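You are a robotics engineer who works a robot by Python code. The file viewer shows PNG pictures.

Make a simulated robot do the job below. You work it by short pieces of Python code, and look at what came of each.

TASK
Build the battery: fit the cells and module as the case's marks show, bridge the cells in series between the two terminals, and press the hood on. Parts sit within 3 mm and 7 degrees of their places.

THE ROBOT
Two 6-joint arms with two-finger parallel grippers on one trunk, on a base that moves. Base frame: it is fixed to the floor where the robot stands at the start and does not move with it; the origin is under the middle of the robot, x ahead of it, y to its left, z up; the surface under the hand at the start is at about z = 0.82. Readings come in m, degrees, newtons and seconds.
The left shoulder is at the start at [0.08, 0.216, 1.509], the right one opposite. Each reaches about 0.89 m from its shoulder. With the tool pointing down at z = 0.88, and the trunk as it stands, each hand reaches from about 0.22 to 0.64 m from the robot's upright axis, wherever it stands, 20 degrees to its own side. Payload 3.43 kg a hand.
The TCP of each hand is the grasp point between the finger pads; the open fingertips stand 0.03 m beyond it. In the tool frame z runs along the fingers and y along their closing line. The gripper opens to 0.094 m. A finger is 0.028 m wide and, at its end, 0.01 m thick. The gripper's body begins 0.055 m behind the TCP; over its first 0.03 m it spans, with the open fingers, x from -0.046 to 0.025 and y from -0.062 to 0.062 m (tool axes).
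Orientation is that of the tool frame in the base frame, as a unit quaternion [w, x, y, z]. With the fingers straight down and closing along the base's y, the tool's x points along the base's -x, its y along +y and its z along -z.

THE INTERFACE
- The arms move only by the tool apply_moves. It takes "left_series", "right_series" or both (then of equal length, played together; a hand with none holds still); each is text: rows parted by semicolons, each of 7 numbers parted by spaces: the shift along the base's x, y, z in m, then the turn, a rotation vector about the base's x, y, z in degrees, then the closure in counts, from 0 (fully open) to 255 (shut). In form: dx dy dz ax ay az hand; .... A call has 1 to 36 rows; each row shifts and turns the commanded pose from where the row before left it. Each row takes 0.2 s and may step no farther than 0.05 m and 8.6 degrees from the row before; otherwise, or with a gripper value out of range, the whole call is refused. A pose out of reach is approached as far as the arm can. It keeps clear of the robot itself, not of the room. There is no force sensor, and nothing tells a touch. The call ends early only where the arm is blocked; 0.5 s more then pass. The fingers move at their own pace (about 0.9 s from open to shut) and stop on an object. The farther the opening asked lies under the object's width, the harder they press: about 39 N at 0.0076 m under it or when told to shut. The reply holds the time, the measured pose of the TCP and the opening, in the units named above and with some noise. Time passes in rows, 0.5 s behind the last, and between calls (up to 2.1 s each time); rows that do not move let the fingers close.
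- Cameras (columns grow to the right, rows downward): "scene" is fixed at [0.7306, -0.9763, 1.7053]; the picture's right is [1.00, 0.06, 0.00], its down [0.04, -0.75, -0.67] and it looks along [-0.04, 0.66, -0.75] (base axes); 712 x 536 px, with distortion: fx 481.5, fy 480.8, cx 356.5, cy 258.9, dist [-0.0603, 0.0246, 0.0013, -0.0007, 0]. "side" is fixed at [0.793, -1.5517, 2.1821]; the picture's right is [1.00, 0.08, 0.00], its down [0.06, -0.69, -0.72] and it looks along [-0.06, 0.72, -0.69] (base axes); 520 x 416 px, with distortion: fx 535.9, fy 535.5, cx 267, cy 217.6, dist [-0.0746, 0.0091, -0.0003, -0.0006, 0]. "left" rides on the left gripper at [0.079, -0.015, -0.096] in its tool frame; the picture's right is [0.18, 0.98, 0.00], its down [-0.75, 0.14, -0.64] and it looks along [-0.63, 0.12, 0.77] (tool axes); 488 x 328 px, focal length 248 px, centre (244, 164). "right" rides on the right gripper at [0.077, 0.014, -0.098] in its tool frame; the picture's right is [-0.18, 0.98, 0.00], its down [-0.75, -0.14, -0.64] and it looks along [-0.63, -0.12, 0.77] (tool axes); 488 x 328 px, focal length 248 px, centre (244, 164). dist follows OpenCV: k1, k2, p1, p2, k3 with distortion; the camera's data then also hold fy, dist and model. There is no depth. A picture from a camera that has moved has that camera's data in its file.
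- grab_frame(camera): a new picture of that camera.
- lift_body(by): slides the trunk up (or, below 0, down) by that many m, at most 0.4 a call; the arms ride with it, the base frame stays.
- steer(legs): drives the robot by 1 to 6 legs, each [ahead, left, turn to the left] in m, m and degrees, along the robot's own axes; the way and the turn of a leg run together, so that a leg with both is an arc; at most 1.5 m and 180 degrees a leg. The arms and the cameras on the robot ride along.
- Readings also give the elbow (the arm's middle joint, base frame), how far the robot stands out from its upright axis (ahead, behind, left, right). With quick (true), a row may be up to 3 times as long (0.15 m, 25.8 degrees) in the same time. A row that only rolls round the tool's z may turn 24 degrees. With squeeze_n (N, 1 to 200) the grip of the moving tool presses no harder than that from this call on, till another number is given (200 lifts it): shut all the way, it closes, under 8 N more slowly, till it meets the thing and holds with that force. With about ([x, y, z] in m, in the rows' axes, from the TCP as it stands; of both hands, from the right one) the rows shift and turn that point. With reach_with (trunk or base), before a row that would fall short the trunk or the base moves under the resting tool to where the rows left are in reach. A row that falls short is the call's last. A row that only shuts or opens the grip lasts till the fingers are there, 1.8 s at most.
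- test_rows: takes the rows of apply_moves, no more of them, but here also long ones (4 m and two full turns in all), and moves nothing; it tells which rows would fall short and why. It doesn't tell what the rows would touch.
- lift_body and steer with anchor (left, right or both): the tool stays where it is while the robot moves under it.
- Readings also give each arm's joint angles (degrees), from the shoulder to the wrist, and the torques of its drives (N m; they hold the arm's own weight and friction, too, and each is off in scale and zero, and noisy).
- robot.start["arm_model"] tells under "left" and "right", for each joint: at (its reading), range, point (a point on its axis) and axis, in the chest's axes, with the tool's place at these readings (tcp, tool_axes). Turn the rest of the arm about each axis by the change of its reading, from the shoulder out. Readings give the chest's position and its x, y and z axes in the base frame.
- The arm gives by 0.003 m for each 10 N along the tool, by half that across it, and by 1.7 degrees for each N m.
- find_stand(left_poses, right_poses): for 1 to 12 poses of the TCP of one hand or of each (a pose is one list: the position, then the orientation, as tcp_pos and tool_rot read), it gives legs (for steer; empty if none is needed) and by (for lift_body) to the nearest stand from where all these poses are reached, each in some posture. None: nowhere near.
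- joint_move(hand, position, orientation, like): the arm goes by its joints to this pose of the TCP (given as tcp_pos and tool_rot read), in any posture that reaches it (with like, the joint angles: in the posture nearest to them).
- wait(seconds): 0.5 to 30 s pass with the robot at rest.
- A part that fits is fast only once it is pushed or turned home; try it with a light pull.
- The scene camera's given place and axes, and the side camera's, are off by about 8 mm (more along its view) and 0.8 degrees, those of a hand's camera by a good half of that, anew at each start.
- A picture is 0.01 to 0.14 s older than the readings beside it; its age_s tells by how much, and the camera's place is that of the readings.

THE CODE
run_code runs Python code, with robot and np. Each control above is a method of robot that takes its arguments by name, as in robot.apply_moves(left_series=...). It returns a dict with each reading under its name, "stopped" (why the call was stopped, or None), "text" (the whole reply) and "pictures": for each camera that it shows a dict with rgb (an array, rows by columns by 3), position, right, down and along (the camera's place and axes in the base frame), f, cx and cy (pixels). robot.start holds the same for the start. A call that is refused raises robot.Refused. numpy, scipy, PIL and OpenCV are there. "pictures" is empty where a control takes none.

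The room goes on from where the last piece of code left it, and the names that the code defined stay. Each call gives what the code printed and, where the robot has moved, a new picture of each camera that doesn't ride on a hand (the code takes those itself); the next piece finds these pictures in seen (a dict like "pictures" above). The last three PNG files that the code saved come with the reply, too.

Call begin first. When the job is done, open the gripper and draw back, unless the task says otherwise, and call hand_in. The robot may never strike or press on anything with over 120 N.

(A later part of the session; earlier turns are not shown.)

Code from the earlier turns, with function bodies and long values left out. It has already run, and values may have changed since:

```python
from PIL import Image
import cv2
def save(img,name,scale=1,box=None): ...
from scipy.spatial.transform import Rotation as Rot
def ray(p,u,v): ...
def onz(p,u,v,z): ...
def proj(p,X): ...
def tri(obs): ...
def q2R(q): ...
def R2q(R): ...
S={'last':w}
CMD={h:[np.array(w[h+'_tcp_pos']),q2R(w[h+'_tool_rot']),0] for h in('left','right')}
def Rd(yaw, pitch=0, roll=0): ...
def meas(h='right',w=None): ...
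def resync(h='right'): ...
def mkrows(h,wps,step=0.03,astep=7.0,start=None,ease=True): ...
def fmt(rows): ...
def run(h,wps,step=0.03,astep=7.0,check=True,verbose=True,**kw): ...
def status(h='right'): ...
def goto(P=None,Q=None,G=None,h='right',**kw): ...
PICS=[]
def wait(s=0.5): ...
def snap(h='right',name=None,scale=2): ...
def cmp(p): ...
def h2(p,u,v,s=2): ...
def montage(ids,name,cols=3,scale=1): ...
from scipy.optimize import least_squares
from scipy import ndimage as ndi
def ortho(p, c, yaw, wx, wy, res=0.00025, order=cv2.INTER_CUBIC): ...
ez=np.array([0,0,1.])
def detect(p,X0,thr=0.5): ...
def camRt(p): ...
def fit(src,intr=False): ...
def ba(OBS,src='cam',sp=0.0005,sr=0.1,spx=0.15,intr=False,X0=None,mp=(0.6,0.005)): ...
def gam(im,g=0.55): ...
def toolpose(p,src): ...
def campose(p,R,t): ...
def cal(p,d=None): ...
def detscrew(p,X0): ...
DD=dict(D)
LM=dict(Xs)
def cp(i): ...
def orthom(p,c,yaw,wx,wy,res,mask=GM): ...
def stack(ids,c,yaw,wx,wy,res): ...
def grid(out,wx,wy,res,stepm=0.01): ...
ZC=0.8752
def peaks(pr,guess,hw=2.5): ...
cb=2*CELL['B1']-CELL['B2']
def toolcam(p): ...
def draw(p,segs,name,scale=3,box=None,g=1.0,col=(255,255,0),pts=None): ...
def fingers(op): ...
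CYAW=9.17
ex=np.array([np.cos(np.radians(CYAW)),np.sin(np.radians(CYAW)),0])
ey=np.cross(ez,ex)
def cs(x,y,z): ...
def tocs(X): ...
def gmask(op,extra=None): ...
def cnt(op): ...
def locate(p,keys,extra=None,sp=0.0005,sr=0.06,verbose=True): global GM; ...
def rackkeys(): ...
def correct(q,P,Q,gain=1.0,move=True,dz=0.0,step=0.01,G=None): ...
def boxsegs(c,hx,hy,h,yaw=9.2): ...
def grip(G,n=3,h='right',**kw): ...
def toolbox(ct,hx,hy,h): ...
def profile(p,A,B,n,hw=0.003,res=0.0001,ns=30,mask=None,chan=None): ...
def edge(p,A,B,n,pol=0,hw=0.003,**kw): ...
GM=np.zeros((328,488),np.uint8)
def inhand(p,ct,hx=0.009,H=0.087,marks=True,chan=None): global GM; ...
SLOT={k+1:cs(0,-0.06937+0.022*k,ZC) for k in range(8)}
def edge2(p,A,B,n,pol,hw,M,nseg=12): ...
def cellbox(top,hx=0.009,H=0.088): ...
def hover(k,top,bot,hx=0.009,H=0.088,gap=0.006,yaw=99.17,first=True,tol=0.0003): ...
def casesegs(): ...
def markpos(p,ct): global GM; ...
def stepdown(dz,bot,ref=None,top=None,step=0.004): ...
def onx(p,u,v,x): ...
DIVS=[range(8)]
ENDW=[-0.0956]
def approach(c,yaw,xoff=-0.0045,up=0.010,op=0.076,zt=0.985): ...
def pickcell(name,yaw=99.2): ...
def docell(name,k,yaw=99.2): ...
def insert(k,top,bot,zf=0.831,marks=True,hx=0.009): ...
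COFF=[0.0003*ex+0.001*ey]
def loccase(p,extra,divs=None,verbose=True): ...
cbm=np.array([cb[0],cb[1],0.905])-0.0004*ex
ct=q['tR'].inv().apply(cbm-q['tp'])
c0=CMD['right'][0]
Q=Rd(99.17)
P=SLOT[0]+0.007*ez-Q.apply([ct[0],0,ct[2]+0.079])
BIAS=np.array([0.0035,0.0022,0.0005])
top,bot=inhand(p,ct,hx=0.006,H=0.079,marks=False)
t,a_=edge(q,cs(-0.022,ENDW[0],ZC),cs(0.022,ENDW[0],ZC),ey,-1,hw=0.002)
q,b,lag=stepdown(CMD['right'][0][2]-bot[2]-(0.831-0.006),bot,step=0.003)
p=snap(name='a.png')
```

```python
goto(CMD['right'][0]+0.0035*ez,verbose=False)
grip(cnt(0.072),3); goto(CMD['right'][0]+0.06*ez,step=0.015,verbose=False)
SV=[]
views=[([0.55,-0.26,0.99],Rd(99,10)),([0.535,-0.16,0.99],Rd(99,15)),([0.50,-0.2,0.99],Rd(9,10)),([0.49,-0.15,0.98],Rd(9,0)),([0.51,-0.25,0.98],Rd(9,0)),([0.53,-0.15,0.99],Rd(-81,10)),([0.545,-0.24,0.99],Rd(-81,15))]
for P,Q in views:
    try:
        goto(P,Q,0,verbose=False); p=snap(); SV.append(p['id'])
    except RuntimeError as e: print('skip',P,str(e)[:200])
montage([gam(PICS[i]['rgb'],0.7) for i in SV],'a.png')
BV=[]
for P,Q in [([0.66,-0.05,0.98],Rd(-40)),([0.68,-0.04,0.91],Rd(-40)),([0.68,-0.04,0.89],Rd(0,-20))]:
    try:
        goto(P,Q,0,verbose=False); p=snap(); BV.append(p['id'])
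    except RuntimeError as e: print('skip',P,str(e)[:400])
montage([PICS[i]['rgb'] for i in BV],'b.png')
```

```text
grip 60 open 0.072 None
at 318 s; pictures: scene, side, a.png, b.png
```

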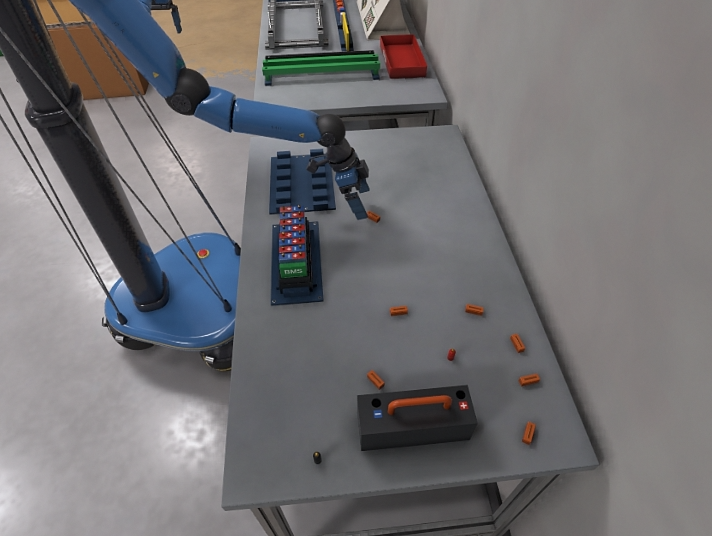

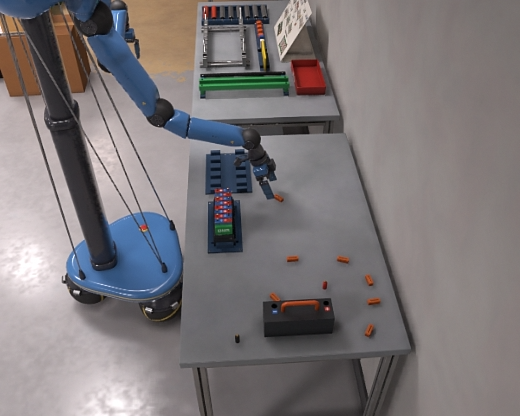

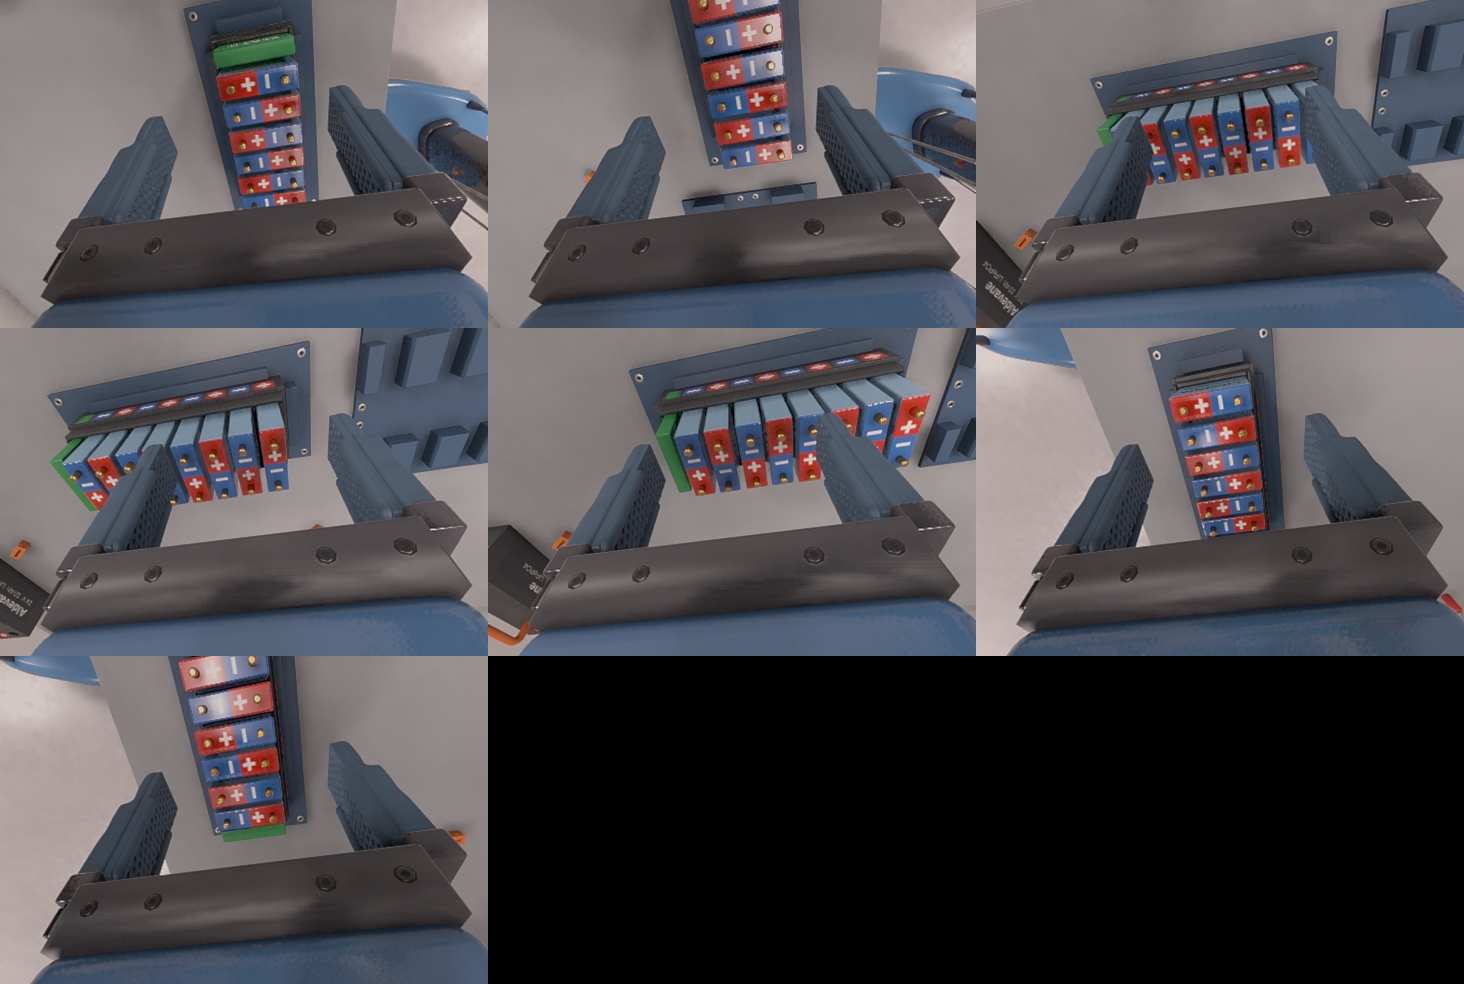

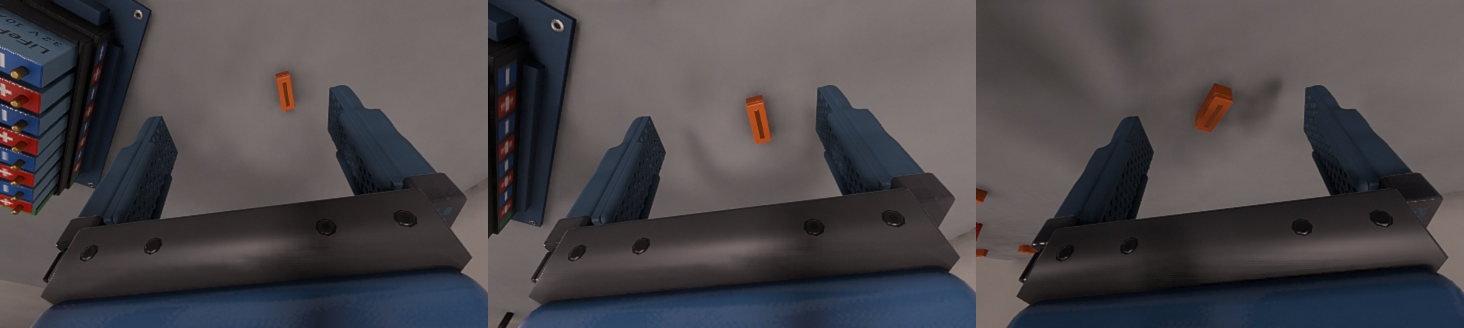

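```python
def ba2(ids,X0,fixed=(),sp=0.0005,sr=0.06,extra=None):
    global GM
    obs=[]
    for i in ids:
        p=cp(i); GM=gmask(p['opening'],extra)
        for k,X in X0.items():
            if (X-p['position'])@p['along']<0.05: continue
            d=detscrew(p,X) if k[0]=='S' else detect(p,X)
            if d is None: continue
            if k[-1]=='+' and not 38<d[1]<58: continue
            if k[-1]=='-' and not 22<d[1]<35: continue
            obs.append((i,k,d[0]))
    keys=[k for k in X0 if k not in fixed and any(o[1]==k for o in obs)]
    def res(x,raw=False):
        Xs=dict(X0); Xs.update(zip(keys,x[:3*len(keys)].reshape(-1,3))); d=x[3*len(keys):].reshape(-1,6); out=[]
        for j,i in enumerate(ids):
            oo=[o for o in obs if o[0]==i]
            if not oo: continue
            e=proj(cal(i,d[j]),np.array([Xs[o[1]] for o in oo]))-np.array([o[2] for o in oo]); out.append(e/np.array([0.3 if o[1][0]=='S' else 0.12 for o in oo])[:,None])
        e=np.concatenate(out).ravel()
        if raw: return e,Xs,d
        e=e/np.sqrt(np.sqrt(1+(e/2)**2))
        return np.r_[e,(d[:,:3]/sp).ravel(),(d[:,3:]/np.radians(sr)).ravel(),np.concatenate([(Xs[k]-X0[k])/0.003 for k in keys])]
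    s_=least_squares(res,np.r_[np.concatenate([X0[k] for k in keys]),np.zeros(6*len(ids))],x_scale=1e-3)
    e,Xs,d=res(s_.x,True); print('n',len(obs),'rms',np.sqrt((e**2).mean()).round(2))
    for j,i in enumerate(ids): DD[i]=d[j]
    return Xs,{k:sum(o[1]==k for o in obs) for k in X0}
X0={k:LM[k] for k in('S1','S2','S3','S4','S5','S6')}
for k in range(1,9):
    s_=-1 if k%2==0 else 1
    c=SLOT[k]+(0.918-ZC)*ez-0.0007*ey
    X0['C%d+'%k]=c+s_*0.0069*ex; X0['C%d-'%k]=c-s_*0.0069*ex
Xs,nn=ba2(SV,X0,fixed=('S1','S2','S3','S4','S5','S6'))
def report(Xs):
    for k in range(1,9):
        a_,b_=tocs(Xs['C%d+'%k]),tocs(Xs['C%d-'%k]); d=(a_-b_)*(-1 if k%2==0 else 1)
        print(k,((a_+b_)/2*1000).round(2),'dy',round((a_+b_)[1]/2*1000-(-69.37+22*(k-1)),2),'yaw',np.degrees(np.arctan2(d[1],d[0])).round(2),'tilt',np.degrees(np.arctan2(d[2],d[0])).round(1),nn['C%d+'%k],nn['C%d-'%k])
report(Xs); LM.update(Xs)
montage([np.array(Image.fromarray(PICS[i]['rgb']).crop(b).resize((640,640),Image.BICUBIC)) for i,b in zip(BV[1:],[(230,80,310,160),(198,68,278,148)])],'a.png',2)
m2,_,_=stack(SV,cs(0,0,0.918),CYAW,0.08,0.22,0.00016); save(m2.astype(np.uint8),'b.png')
```

```text
n 84 rms 0.71
1 [ -0.42 -70.19 917.53] dy -0.82 yaw -0.11 tilt 0.8 3 4
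2 [ -0.42 -48.49 917.49] dy -1.12 yaw 0.14 tilt 0.2 3 3
3 [ -0.46 -25.59 917.57] dy -0.22 yaw 0.16 tilt 0.3 4 4
4 [ -0.34  -4.34 917.58] dy -0.97 yaw 0.22 tilt -0.2 6 6
5 [  0.5   17.48 917.54] dy -1.15 yaw 0.39 tilt 0.6 6 5
6 [  0.51  39.59 917.56] dy -1.04 yaw 0.26 tilt 0.0 4 4
7 [  0.14  61.49 917.64] dy -1.14 yaw 0.19 tilt -0.3 4 4
8 [  0.08  84.08 917.52] dy -0.55 yaw 0.19 tilt -0.9 4 3
at 318 s; pictures: a.png, b.png
```

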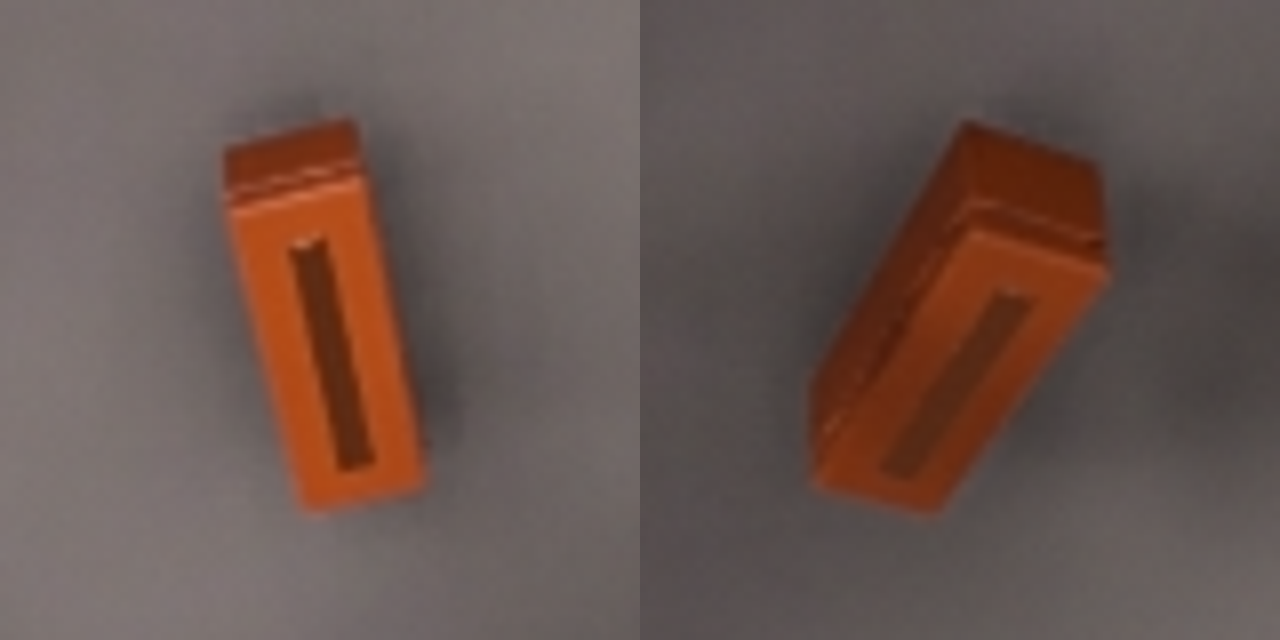

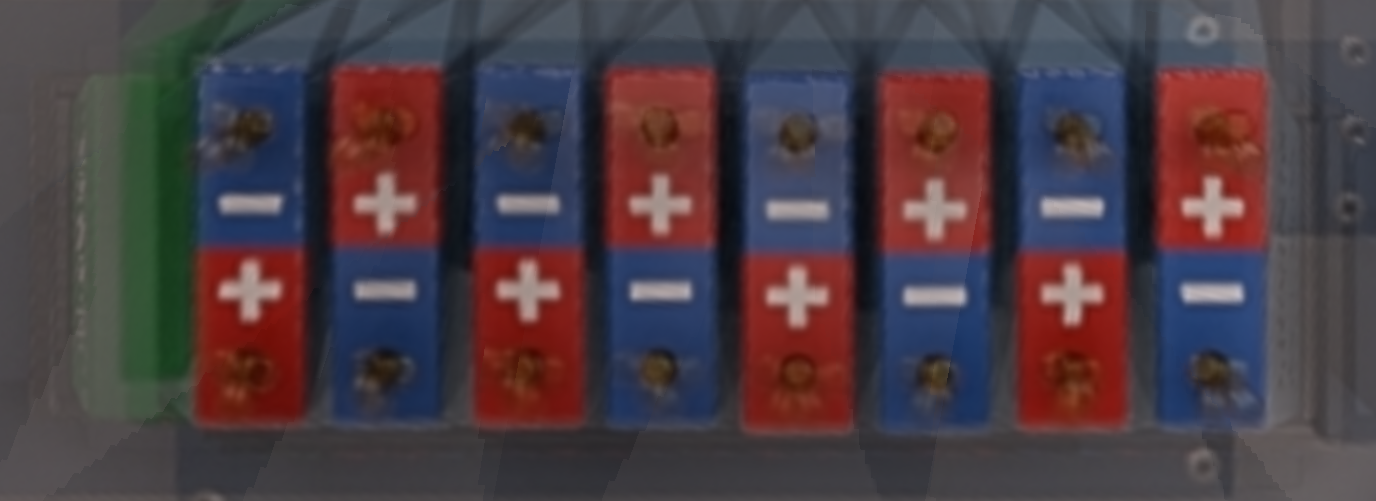

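```python
def z8(i,u,v,ox,oy,s=8): return (cp(i),ox+(u+.5)/s-.5,oy+(v+.5)/s-.5)
A_=lambda u,v:z8(BV[1],u,v,230,80); B_=lambda u,v:z8(BV[2],u-640,v,198,68)
T={}
for k,(a_,b_) in dict(t1=((228,213),(975,226)),t2=((366,180),(1110,268)),t3=((429,490),(942,519)),t4=((303,516),(812,487)),b1=((222,151),(965,120)),b2=((355,118),(1100,160)),s1=((308,243),(1016,293)),s2=((356,469),(897,477))).items():
    T[k],e=tri([A_(*a_),B_(*b_)]); print(k,T[k],e)
print('w',np.linalg.norm(T['t1']-T['t2']),np.linalg.norm(T['t3']-T['t4']),'l',np.linalg.norm(T['t2']-T['t3']),np.linalg.norm(T['t1']-T['t4']),'stripe',np.linalg.norm(T['s1']-T['s2']))
outs=[]
for z in(0.9245,0.926,0.9275,0.929):
    m2,_,_=stack(SV,cs(-0.0,0.0175,z),CYAW,0.06,0.03,0.0001); outs.append(grid(m2.astype(np.uint8),0.06,0.03,0.0001,0.005))
montage(outs,'a.png',4)
save(PICS[SV[4]]['rgb'],'b.png',8,(170,70,330,180))
```

```text
t1 [ 0.7008 -0.042   0.8313] [array([-0.,  0.]), array([ 0., -0.])]
t2 [ 0.7092 -0.0311  0.8305] [array([-0. ,  0.1]), array([ 0.1, -0.1])]
t3 [ 0.7392 -0.0523  0.8323] [array([-0. ,  0.1]), array([ 0.1, -0. ])]
t4 [ 0.7314 -0.0638  0.8318] [array([-0.1,  0.2]), array([ 0.2, -0.2])]
b1 [ 0.7008 -0.042   0.8181] [array([-0.1,  0.3]), array([ 0.3, -0.2])]
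b2 [ 0.7093 -0.0309  0.8169] [array([-0.1,  0.2]), array([ 0.2, -0.1])]
s1 [ 0.7092 -0.0395  0.8316] [array([-0.1,  0.4]), array([ 0.3, -0.3])]
s2 [ 0.731  -0.0552  0.8326] [array([-0. ,  0.1]), array([ 0.1, -0.1])]
w 0.013710124753200248 0.013995740729628838 l 0.036749755086277834 0.037572472801246495 stripe 0.026949476990917667
at 318 s; pictures: a.png, b.png
```

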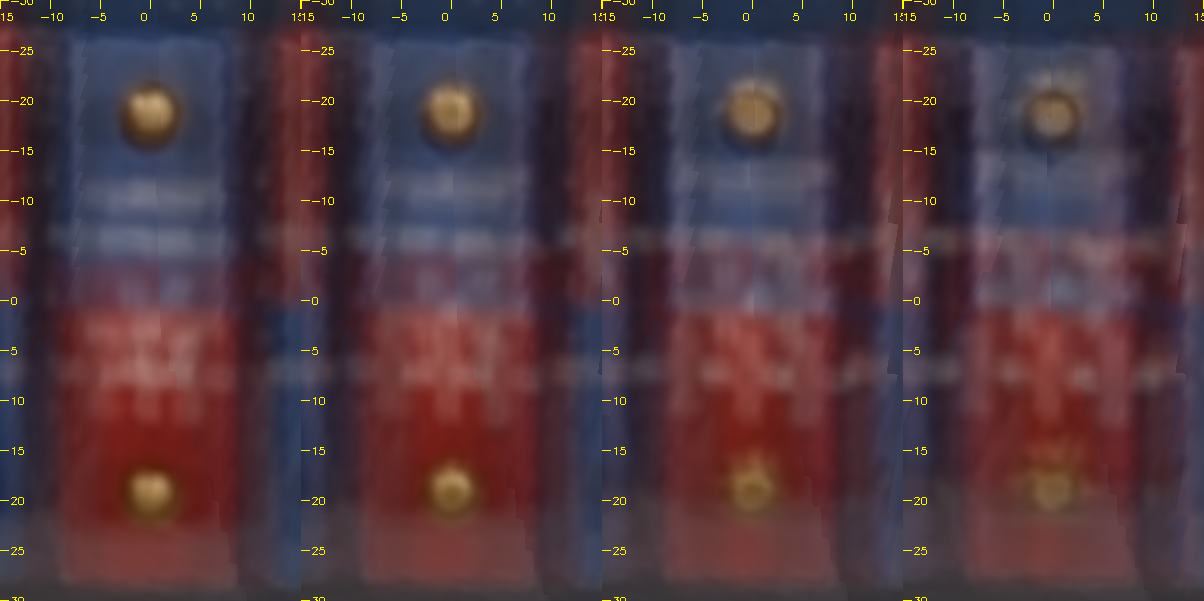

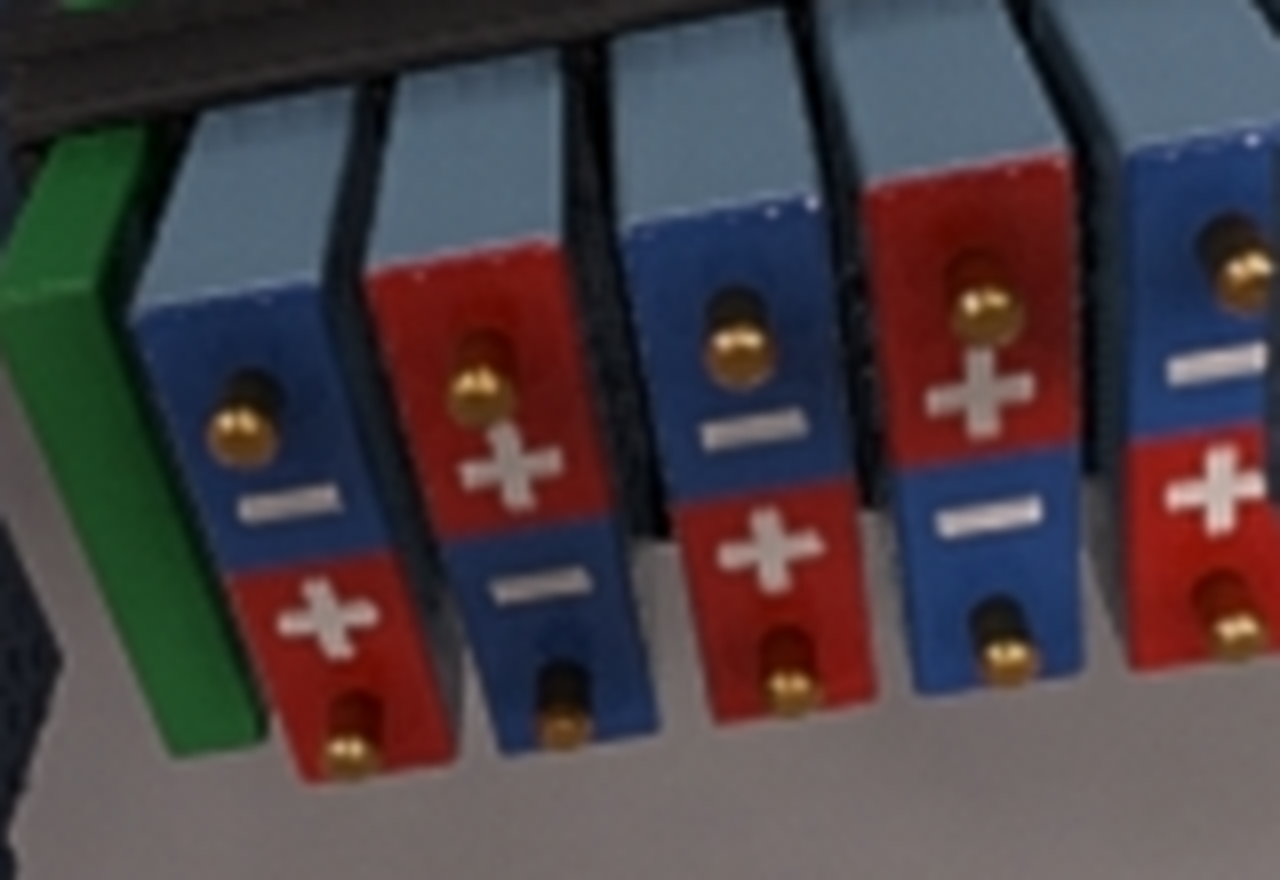

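```python
from scipy.spatial import ConvexHull
def orange(im):
    im=im.astype(np.float32); return (im[...,0]-im[...,2])/(im.sum(2)+30)
def fit_hull(views,fn,x0,prior,chan=orange,masks=None,iters=4,hw=4.0,minc=0.12,verbose=True):
    x=np.array(x0,float); ims=[chan(p['rgb']) for p in views]
    for it in range(iters):
        M=[]; h_=hw if it<iters-1 else 2.5
        for vi,p in enumerate(views):
            P=fn(x); uv=proj(p,P); hv=ConvexHull(uv).vertices; cen=uv.mean(0)
            for a_,b_ in zip(hv,np.roll(hv,-1)):
                L=np.linalg.norm(uv[b_]-uv[a_]); t=(uv[b_]-uv[a_])/max(L,1e-9); n=np.array([t[1],-t[0]])
                if n@(uv[a_]-cen)<0: n=-n
                ss=(np.arange(1.5,L-1.4,1.0)/L) if len(P)<=16 else np.array([0.5]) if L<3 else np.arange(0.5,L,1.0)/L
                for s_ in ss:
                    c=uv[a_]+s_*(uv[b_]-uv[a_]); ts=np.arange(-h_-1.5,h_+1.51,0.25); pp=c+ts[:,None]*n
                    if pp[:,0].min()<1 or pp[:,0].max()>p['rgb'].shape[1]-2 or pp[:,1].min()<1 or pp[:,1].max()>p['rgb'].shape[0]-2: continue
                    if masks is not None and masks[vi][pp[:,1].round().astype(int),pp[:,0].round().astype(int)].any(): continue
                    v=ndi.map_coordinates(ims[vi],[pp[:,1],pp[:,0]],order=1)
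                    g=-ndi.gaussian_filter1d(v,2,order=1,mode='nearest'); k=int(np.argmax(g))
                    if k<3 or k>len(g)-4: continue
                    a0=v[max(0,k-8)];a1=v[min(len(v)-1,k+8)]
                    if a0-a1<minc: continue
                    sl=slice(max(0,k-6),k+7); wv=np.clip(g[sl]-0.3*g[k],0,None)
                    M.append((vi,a_,b_,c+n*(ts[sl]*wv).sum()/wv.sum(),n))
        if len(M)<8: print('  fit_hull: too few points',len(M)); return x,None
        vi_=np.array([m_[0] for m_ in M]);aa=np.array([m_[1] for m_ in M]);bb=np.array([m_[2] for m_ in M]);pt=np.array([m_[3] for m_ in M]);nn_=np.array([m_[4] for m_ in M])
        def res(x_):
            P=fn(x_); UV=np.array([proj(p,P) for p in views]); A=UV[vi_,aa];B=UV[vi_,bb]; t=B-A; t/=np.linalg.norm(t,axis=1)[:,None]; n=np.c_[t[:,1],-t[:,0]]; n*=np.sign((n*nn_).sum(1))[:,None]
            e=((pt-A)*n).sum(1)/0.5; e=e/np.sqrt(np.sqrt(1+e**2))
            return np.r_[e,(x_-x0)/prior]
        s_=least_squares(res,x,x_scale=np.array(prior)); x=s_.x
    rms=np.sqrt(np.mean(s_.fun[:len(M)]**2))*0.5
    if verbose: print('  hull fit n',len(M),'rms',round(rms,2))
    return x,rms
def boxpts(cx,cy,yaw,zt,L,W,H):
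    R=Rot.from_euler('z',yaw,degrees=True)
    return np.array([cx,cy,zt])+R.apply([[a*L/2,b*W/2,-c*H] for a in(-1,1) for b in(-1,1) for c in(0,1)])
x0=np.array([0.7202,-0.0473,-35.7,0.8318,0.037,0.014,0.014])
x,_=fit_hull([cp(i) for i in BV],lambda x:boxpts(*x),x0,np.array([.003,.003,5,.003,.003,.003,.003])); print(x)
def lift(by):
    c0=S['last']['chest position'][2]
    w=robot.lift_body(by=by); S['last']=w
    if w['stopped']: print('STOPPED',w['stopped'])
    dz=w['chest position'][2]-c0
    for h in('left','right'): CMD[h][0]=CMD[h][0]+dz*ez
    print('  lift',round(dz,4),'chest',w['chest position'],'tcp',w['right_tcp_pos'],'left',w['left_tcp_pos'])
goto([0.66,-0.05,1.03],Rd(-35.7),cnt(0.04))
lift(-0.14); status()
```

```text
hull fit n 321 rms 0.25
[  0.7208  -0.0475 -35.2181   0.8302   0.038    0.0141   0.0122]
t 319.4 p [ 0.6646 -0.0489  1.0304] err mm [4.6 1.1 0.4] rerr [-0.36 -0.   -0.19] open 0.0406 q [18.8, 26.8, 0.0, 75.8, -0.4, -102.6, 36.9] chest 1.5081
  lift -0.1395 chest [-0.0002, 0.1179, 1.3686] tcp [0.6623, -0.0484, 0.8915] left [-0.0418, 0.6679, 0.8909]
t 321.6 p [ 0.6623 -0.0484  0.8915] err mm [2.3 1.6 1. ] rerr [-0.33  0.11 -0.05] open 0.0406 q [18.8, 26.8, 0.0, 76.0, -0.3, -102.8, 36.8] chest 1.3686
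at 322 s; pictures: scene, side
```

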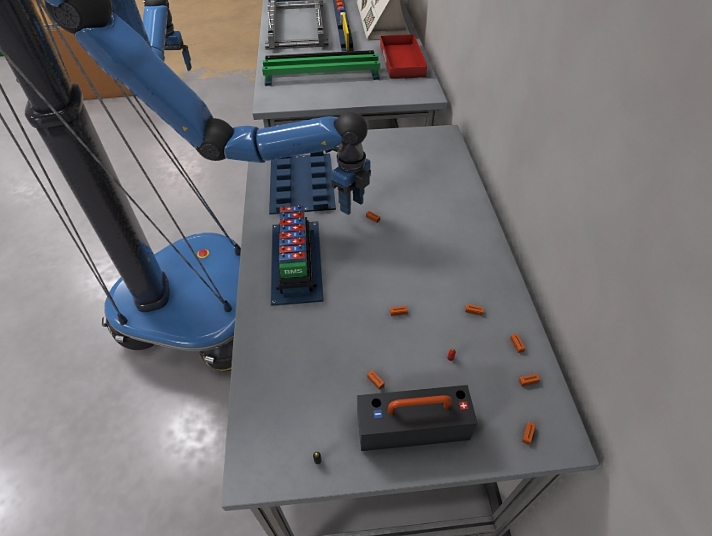

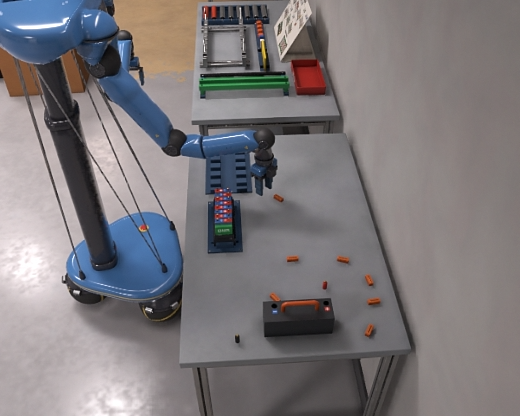

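```python
BV2=[]
for P,Q in [([0.72,-0.0475,0.89],Rd(-35.5)),([0.72,-0.06,0.885],Rd(-100)),([0.72,-0.04,0.885],Rd(20)),([0.72,-0.035,0.885],Rd(90)),([0.72,-0.045,0.89],Rd(140))]:
    try:
        goto(P,Q,cnt(0.07),verbose=False); p=snap(); BV2.append(p['id'])
    except RuntimeError as e: print('skip',P,str(e)[:400])
vs=[cp(i) for i in BV+BV2]; ms=[gmask(p['opening']) for p in vs]
x,_=fit_hull(vs,lambda x:boxpts(*x),x,np.array([.003,.003,5,.003,.003,.003,.003]),masks=ms); print(x*[1000,1000,1,1000,1000,1000,1000])
def bsegs(x): return boxsegs([x[0],x[1],x[3]],x[4]/2,x[5]/2,x[6],x[2])
def around(p,X,r=40):
    u,v=proj(p,X)[0]; u=int(np.clip(u,r,488-r));v=int(np.clip(v,r,328-r)); return (u-r,v-r,u+r,v+r)
montage([draw(p,bsegs(x),None,6,around(p,[x[0],x[1],x[3]-0.007])) for p in vs[2:]],'a.png',3)
for p,m_ in zip(vs,ms):
    xx,_=fit_hull([p],lambda y:boxpts(*y,*x[3:]),x[:3],np.array([.003,.003,5]),masks=[m_],verbose=False); print((xx-x[:3])*[1000,1000,1])
```

```text
hull fit n 1076 rms 0.45
[719.0373 -46.9318 -35.4191 833.364   37.4799  13.6823  12.8029]
[0.4957 0.2618 0.1335]
[0.0173 0.7921 0.2367]
[-0.9219 -0.4839  0.589 ]
[-0.1163 -0.0138 -0.0388]
[ 0.1775 -0.5869 -0.1928]
[-0.2165  0.7927  0.0572]
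[ 0.1203 -0.0447 -0.0045]
[-0.0107 -0.2902  0.7711]
at 334 s; pictures: scene, side, a.png
```

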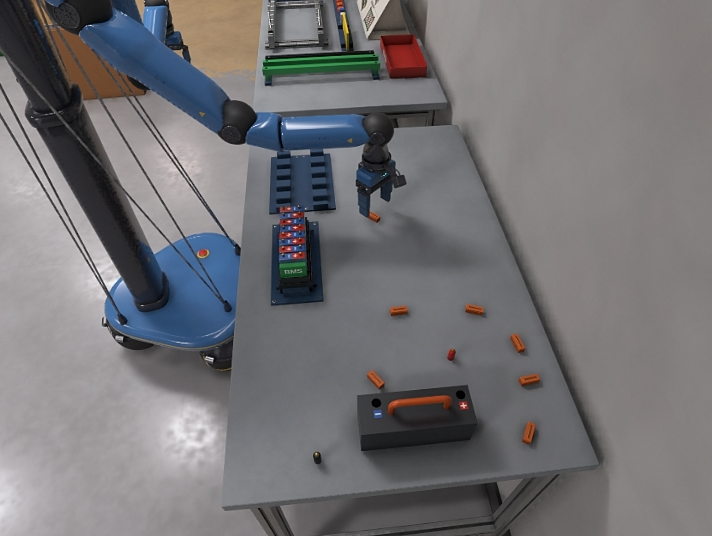

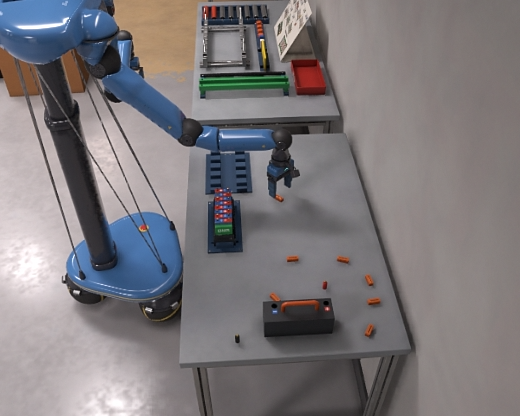

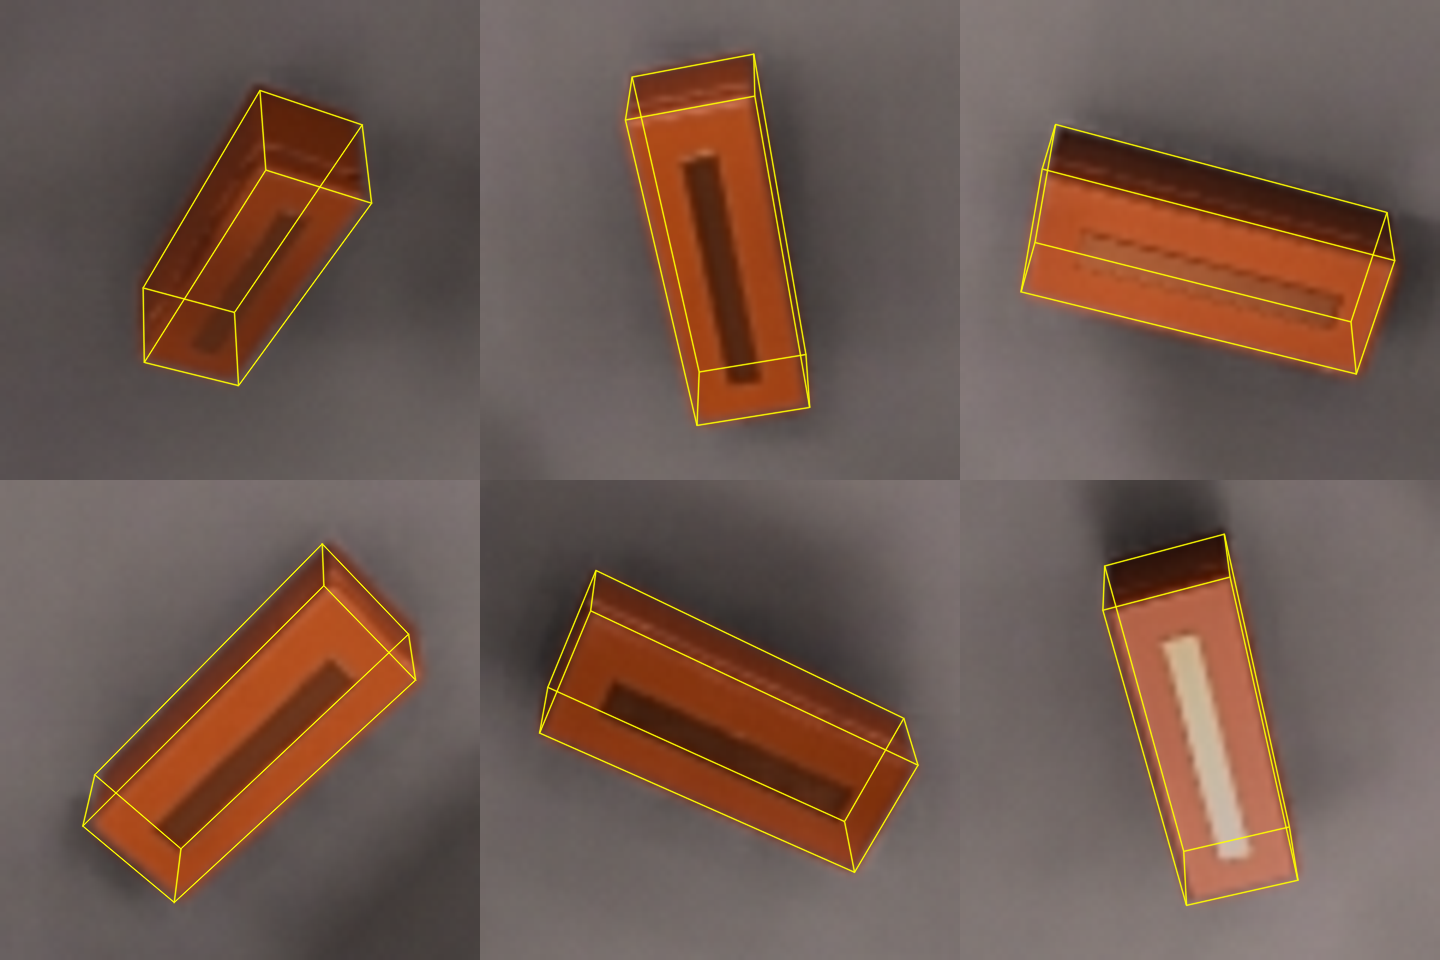

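```python
BD=[0.8335,0.0376,0.0138,0.013]
def fitbridge(p,x3,prior=(.004,.004,8),hw=4.0,verbose=False):
    q=cal(p); xx,r_=fit_hull([q],lambda y:boxpts(*y,*BD),x3,np.array(prior),masks=[gmask(p['opening'])],verbose=verbose,hw=hw)
    return xx,q,r_
def near180(a,ref): return a+180*np.round((ref-a)/180)
def descend_bridge(x3,yaw,zg=0.853,op=0.044):
    x3=np.array(x3,float)
    for z in(0.885,zg+0.001,zg,zg):
        if z==0.885:
            goto(np.r_[x3[:2],z]-BIAS,Rd(yaw),cnt(op),verbose=False)
        else:
            P=np.r_[x3[:2],z]; e=P-q['tp']; yaw=near180(x3[2],yaw); er=(Rd(yaw)*q['tR'].inv()).as_rotvec(degrees=True)
            print('  err',(e*1000).round(2),er.round(2),'rms',r_)
            if z==zg and np.abs(e[:2]).max()<0.0008 and abs(e[2])<0.0012: break
            er=er*np.where(np.abs(er)>0.45,0.8,0)
            goto(CMD['right'][0]+e*(0.8 if z==zg else 1),Rot.from_rotvec(er,degrees=True)*CMD['right'][1],verbose=False,step=0.012)
        x3,q,r_=fitbridge(snap(),x3); assert r_ is not None and r_<0.7,r_
    ct=q['tR'].inv().apply(np.r_[x3[:2],BD[0]]-q['tp']); print('  bridge',x3,'in tool',(ct*1000).round(2))
    return x3,q,ct
goto([0.72,-0.047,0.89],Rd(50),verbose=False)
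x3,q,ct=descend_bridge(x[:3],-35.4)
draw(q,bsegs(np.r_[x3,BD])+[[q['tp']+q['tR'].apply(v) for v in s_] for s_ in fingers(q['opening'])],'a.png',7,(170,70,330,200))
```

```text
err [ -0.69   1.32 -29.49] [-0.06 -0.24 -0.01] rms 0.1791254150447985
  err [ 0.01  0.07 -1.85] [-0.08 -0.31 -0.15] rms 0.28567518270305114
  err [ 0.04 -0.04  0.49] [-0.06 -0.27 -0.18] rms 0.2998721350627894
  bridge [  0.7182  -0.0462 -35.5562] in tool [-0.14  0.03 19.01]
at 342 s; pictures: scene, side, a.png
```

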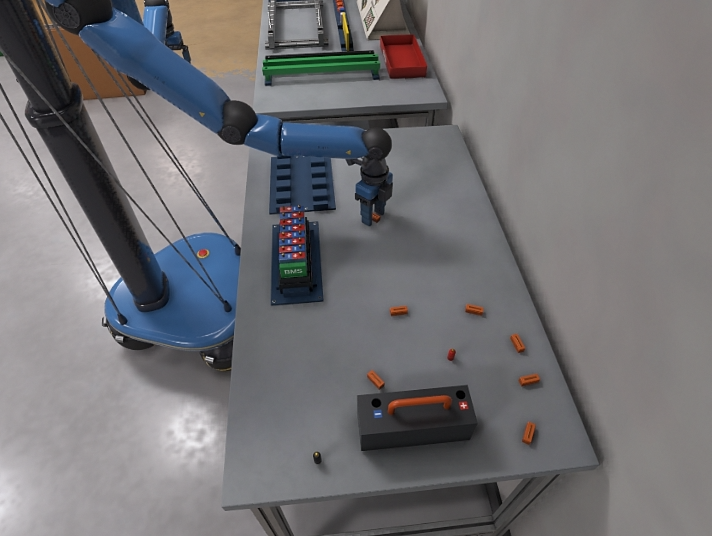

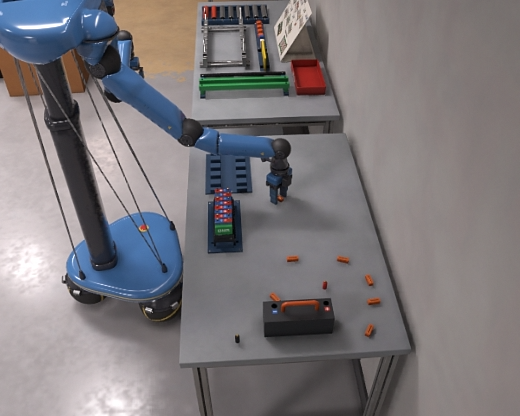

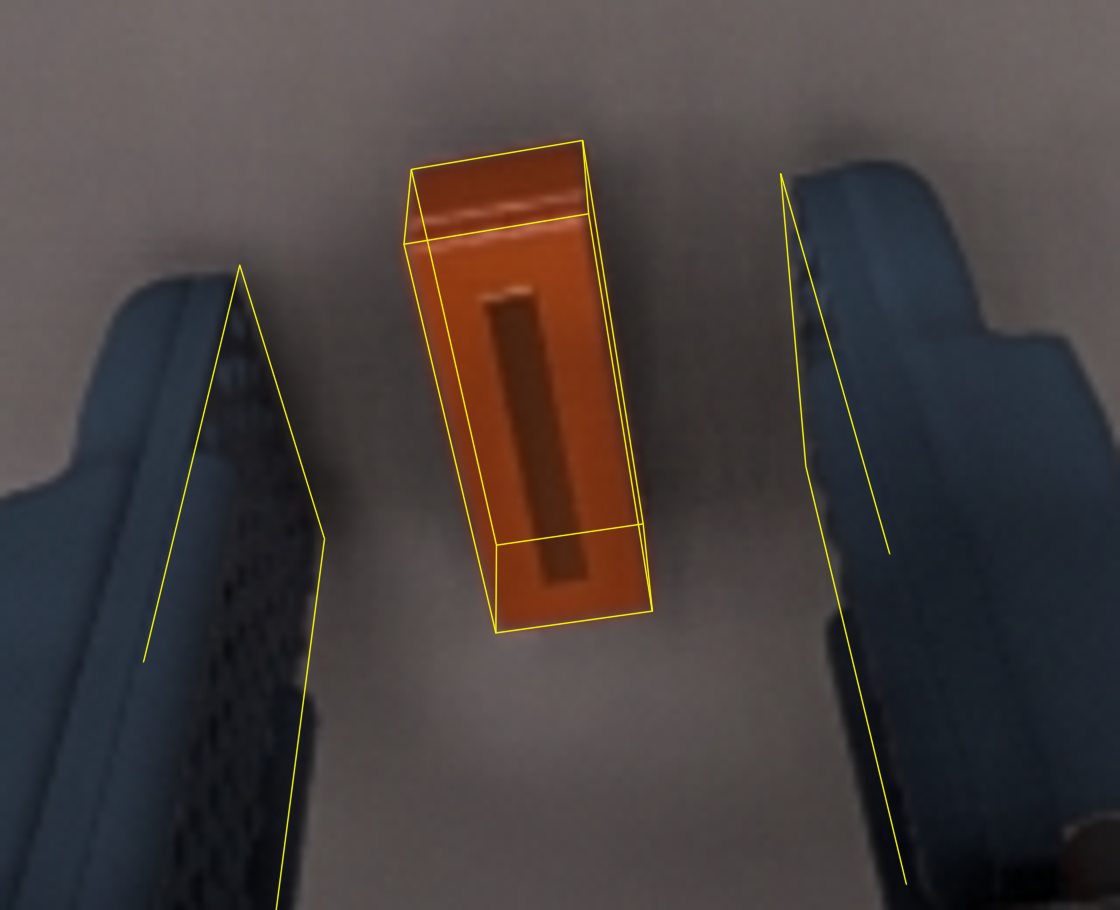

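```python
p0=PICS[-1]
grip(cnt(0.019),2); grip(255,3,squeeze_n=200)
goto(CMD['right'][0]+0.02*ez,step=0.01)
lift(0.14)
p=snap()
OCH=[1,0,-1]
def bridge_inhand(p,ct,verbose=True):
    tc=toolcam(p); L=BD[1]/2; zt=ct[2]; zb=zt+BD[3]; 
    tco=dict(tc); o=orange(p['rgb']); tco['rgb']=np.dstack([o*300]*3)
    e1=edge(tco,[ct[0]+L,-0.005,zb],[ct[0]+L,0.005,zb],[1,0,0],-1)
    e2=edge(tco,[ct[0]-L,-0.005,zt],[ct[0]-L,0.001,zt],[1,0,0],1)
    e3=edge(tco,[ct[0]+L-0.001,-0.007,zt+0.002],[ct[0]+L-0.001,-0.007,zb-0.002],[0,1,0],1)
    if verbose: print('  in hand: near',e1[0] and round(e1[0]*1000,2),round(e1[1]),'far',e2[0] and round(e2[0]*1000,2),round(e2[1]),'side',e3[0] and round(e3[0]*1000,2))
    return e1[0],e2[0]
bridge_inhand(p0,ct); bridge_inhand(p,ct)
draw(toolcam(p),toolbox([ct[0],0.0002,ct[2]],BD[1]/2,BD[2]/2,BD[3]),'a.png',7,(170,70,330,200))
```

```text
grip 203 open 0.0191 None
  grip 255 open 0.0132 None
t 345.7 p [ 0.7178 -0.0481  0.8712] err mm [ 2.9 -0.3 -2.3] rerr [-0.    0.36  0.02] open 0.0132 q [18.9, 37.9, 0.0, 53.7, 0.0, -91.9, 36.5] chest 1.3689
  lift 0.1384 chest [0.0002, 0.1177, 1.5073] tcp [0.7194, -0.0462, 1.0102] left [-0.0408, 0.6663, 1.0312]
  in hand: near -0.11 91 far 0.2 102 side 0.12
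  in hand: near -0.29 89 far 0.29 96 side 0.25
at 348 s; pictures: scene, side, a.png
```

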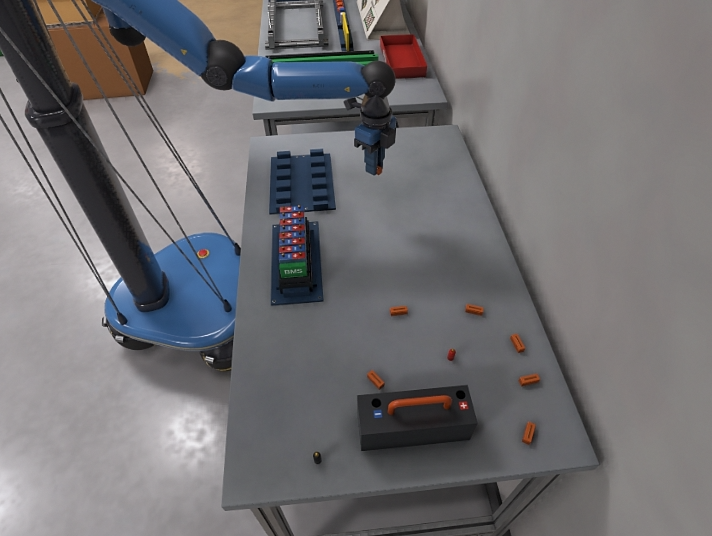

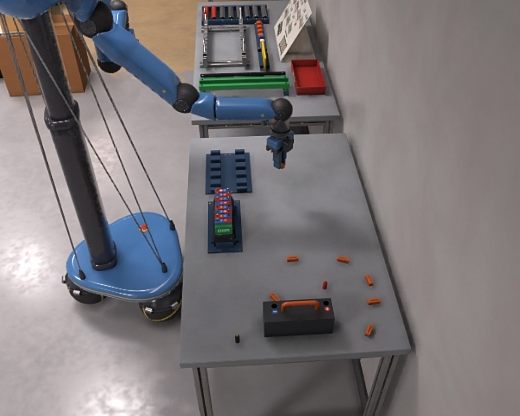

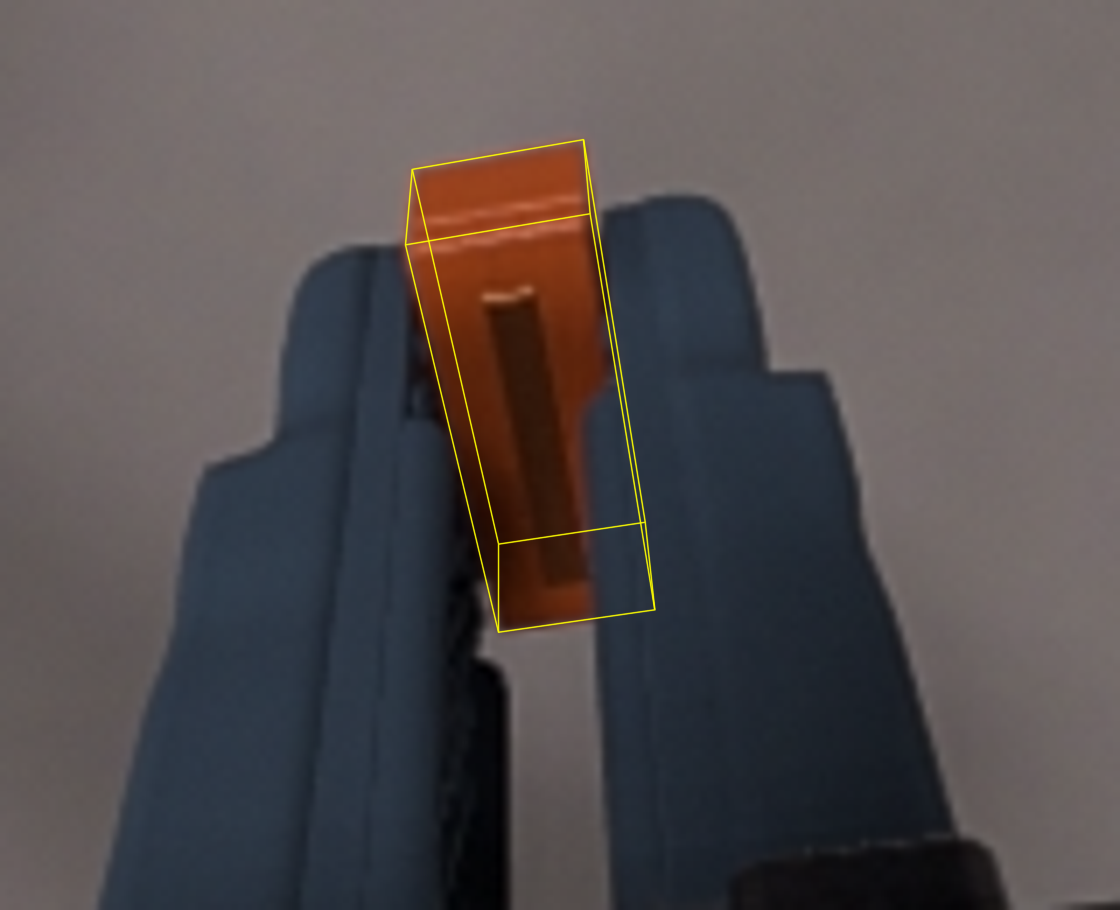

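```python
ZT=0.91755
PLACED=[]   # (centre of top, half x', half y', height)
def worldmask(q,M):
    M=M.copy()
    for c,hx,hy,h in PLACED:
        P=np.array([c+a*hx*ex+b*hy*ey-d*h*ez for a in(-1,1) for b in(-1,1) for d in(0,1)])
        if ((P-q['position'])@q['along']).min()<0.03: continue
        cv2.fillConvexPoly(M,cv2.convexHull(np.round(proj(q,P)).astype(np.int32)),1)
    return M
def detect(p,X0,thr=0.5):
    im,X,uv=ortho(p,X0,9.4 if X0[2]>0.5 else 0,0.02,0.02,0.0002)
    cu=uv[18:-18,18:-18] if X0[2]<0.5 else uv[22:-22,22:-22]
    if cu[...,0].min()<1 or cu[...,0].max()>486 or cu[...,1].min()<1 or cu[...,1].max()>326: return None
    if GM[cu[...,1].astype(int),cu[...,0].astype(int)].any(): return None
    g=im.astype(float); g=g@np.array([0.15,0.7,0.15])
    g=ndi.gaussian_filter(g,1)
    lo=np.percentile(g[20:-20,20:-20],25); hi=np.percentile(g[25:-25,25:-25],97)
    if hi-lo<35: return None
    m=g>lo+thr*(hi-lo); lab,n=ndi.label(m); best=None
    for i in range(1,n+1):
        mm=lab==i; A=mm.sum()*0.04
        c=np.array(ndi.center_of_mass(mm)); d=np.linalg.norm(c-50)*0.2
        if 15<A<90 and d<3.5 and not(mm[0].any() or mm[-1].any() or mm[:,0].any() or mm[:,-1].any()):
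            if best is None or d<best[0]: best=(d,mm,A)
    if best is None: return None
    mm=ndi.binary_dilation(best[1],iterations=3); wt=np.clip((g-lo)/(hi-lo)-0.25,0,0.5)*mm
    Xc=(X*wt[...,None]).sum((0,1))/wt.sum()
    return proj(p,Xc)[0],best[2]
CK=['C%d%s'%(k,s_) for k in range(1,9) for s_ in'+-']; SK=['S1','S2','S3','S4','S5','S6']
for k in CK: LM[k][2]=ZT
def locate2(p,extra=None,sp=0.0006,sr=0.06,verbose=True,d0=None):
    global GM
    d0=np.zeros(6) if d0 is None else d0
    q=cal(p,d0); GM=worldmask(q,gmask(p['opening'],extra)); obs=[]
    for k in CK+SK:
        X0=LM[k]
        if (X0-q['position'])@q['along']<0.05: continue
        d=detscrew(q,X0) if k[0]=='S' else detect(q,X0)
        if d is None: continue
        if k[-1]=='+' and not 38<d[1]<56: continue
        if k[-1]=='-' and not 22<d[1]<34: continue
        obs.append((k,d[0],0.5 if k[0]=='S' else 0.25))
    if not obs: print('no landmarks'); q['obs']=[]; return q
    Xk=np.array([LM[o[0]] for o in obs]); uv=np.array([o[1] for o in obs]); sg=np.array([o[2] for o in obs])[:,None]
    def res(d):
        e=(proj(cal(p,d),Xk)-uv)/sg; e=e/np.sqrt(np.sqrt(1+(e/2)**2))
        return np.r_[e.ravel(),(d[:3]-d0[:3])/sp,d[3:]/np.radians(sr)]
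    s_=least_squares(res,d0,x_scale=1e-3); q=cal(p,s_.x); DD[p['id']]=s_.x
    q['obs']=[(o[0],onz(q,*o[1],LM[o[0]][2])-LM[o[0]]) for o in obs]
    if verbose: print('  loc d',(s_.x[:3]*1000).round(2),' '.join('%s(%.1f,%.1f)'%(k,e@ex*1000,e@ey*1000) for k,e in q['obs']))
    return q
def post(k,side):
    c=(LM['C%d+'%k]+LM['C%d-'%k])/2; return c+side*0.019*Rot.from_euler('z',0.18,degrees=True).apply(ex)
def hover2(T,ref,Q,extra,gap,tol=0.0004,n=6):
    for it in range(n):
        q=locate2(snap(),extra,verbose=(it==0))
        b=q['tp']+q['tR'].apply(ref); e=T+gap*ez-b; er=(Q*q['tR'].inv()).as_rotvec(degrees=True)
        print('  err mm',np.round([e@ex*1000,e@ey*1000,e[2]*1000],2),'deg',er.round(2),'n',len(q['obs']))
        if (np.hypot(e@ex,e@ey)<tol*(1+0.15*it) and np.abs(er).max()<0.6 and abs(e[2])<0.002) or it==n-1: break
        g=0.6 if np.abs(er).max()>0.45 else 0
        dR=Rot.from_rotvec(er*g,degrees=True); lever=q['tR'].apply(ref)
        goto(CMD['right'][0]+e*[0.75,0.75,0.6]-(dR.apply(lever)-lever),dR*CMD['right'][1],verbose=False)
    return q
def bridge_target(k,side):
    a_,b_=post(k,side),post(k+1,side); d=b_-a_
    return (a_+b_)/2,np.degrees(np.arctan2(d[1],d[0])),np.linalg.norm(d)
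def hover_bridge(k,side,ct,flip):
    T,yw,L=bridge_target(k,side); yw=yw-(180 if flip else 0); print('  target',tocs(T),yw,L)
    Q=Rd(yw); ref=np.array([ct[0],0.0002,ct[2]+BD[3]]); extra=[((ct[0]-0.0195,ct[0]+0.0195),(-.0075,.0075),(ct[2],ref[2]+0.0005))]
    P=T-Q.apply(ref)-BIAS
    run('right',[([P[0],P[1],max(1.0,CMD['right'][0][2])],Q,None),(P+0.016*ez,Q,None)],verbose=False)
    q=hover2(T,ref,Q,extra,0.0135)
    return q,T,ref,Q,extra
BIAS=np.array([0.003,0.0015,0.0005])
goto([0.62,-0.1,1.01],Rd(30),verbose=False)
q,T,ref,Q,extra=hover_bridge(7,1,ct,False)
draw(q,[[post(k,s_),post(k,s_)+0.01*ez] for k in range(1,9) for s_ in(-1,1)],'a.png',5,(150,0,370,200),g=0.8)
```

```text
target [0.0191 0.0728 0.9175] 99.34083670351248 0.022587873151572773
  loc d [ 0.66  0.07 -0.11] C6+(-0.1,0.1) C6-(0.0,-0.1)
  err mm [ 1.27  0.97 -2.31] deg [-0.11  0.11  0.31] n 2
  err mm [-0.35 -0.3   0.36] deg [-0.11  0.11 -0.18] n 3
  err mm [-0.27 -0.35  0.11] deg [-0.11  0.13 -0.18] n 3
at 355 s; pictures: scene, side, a.png
```

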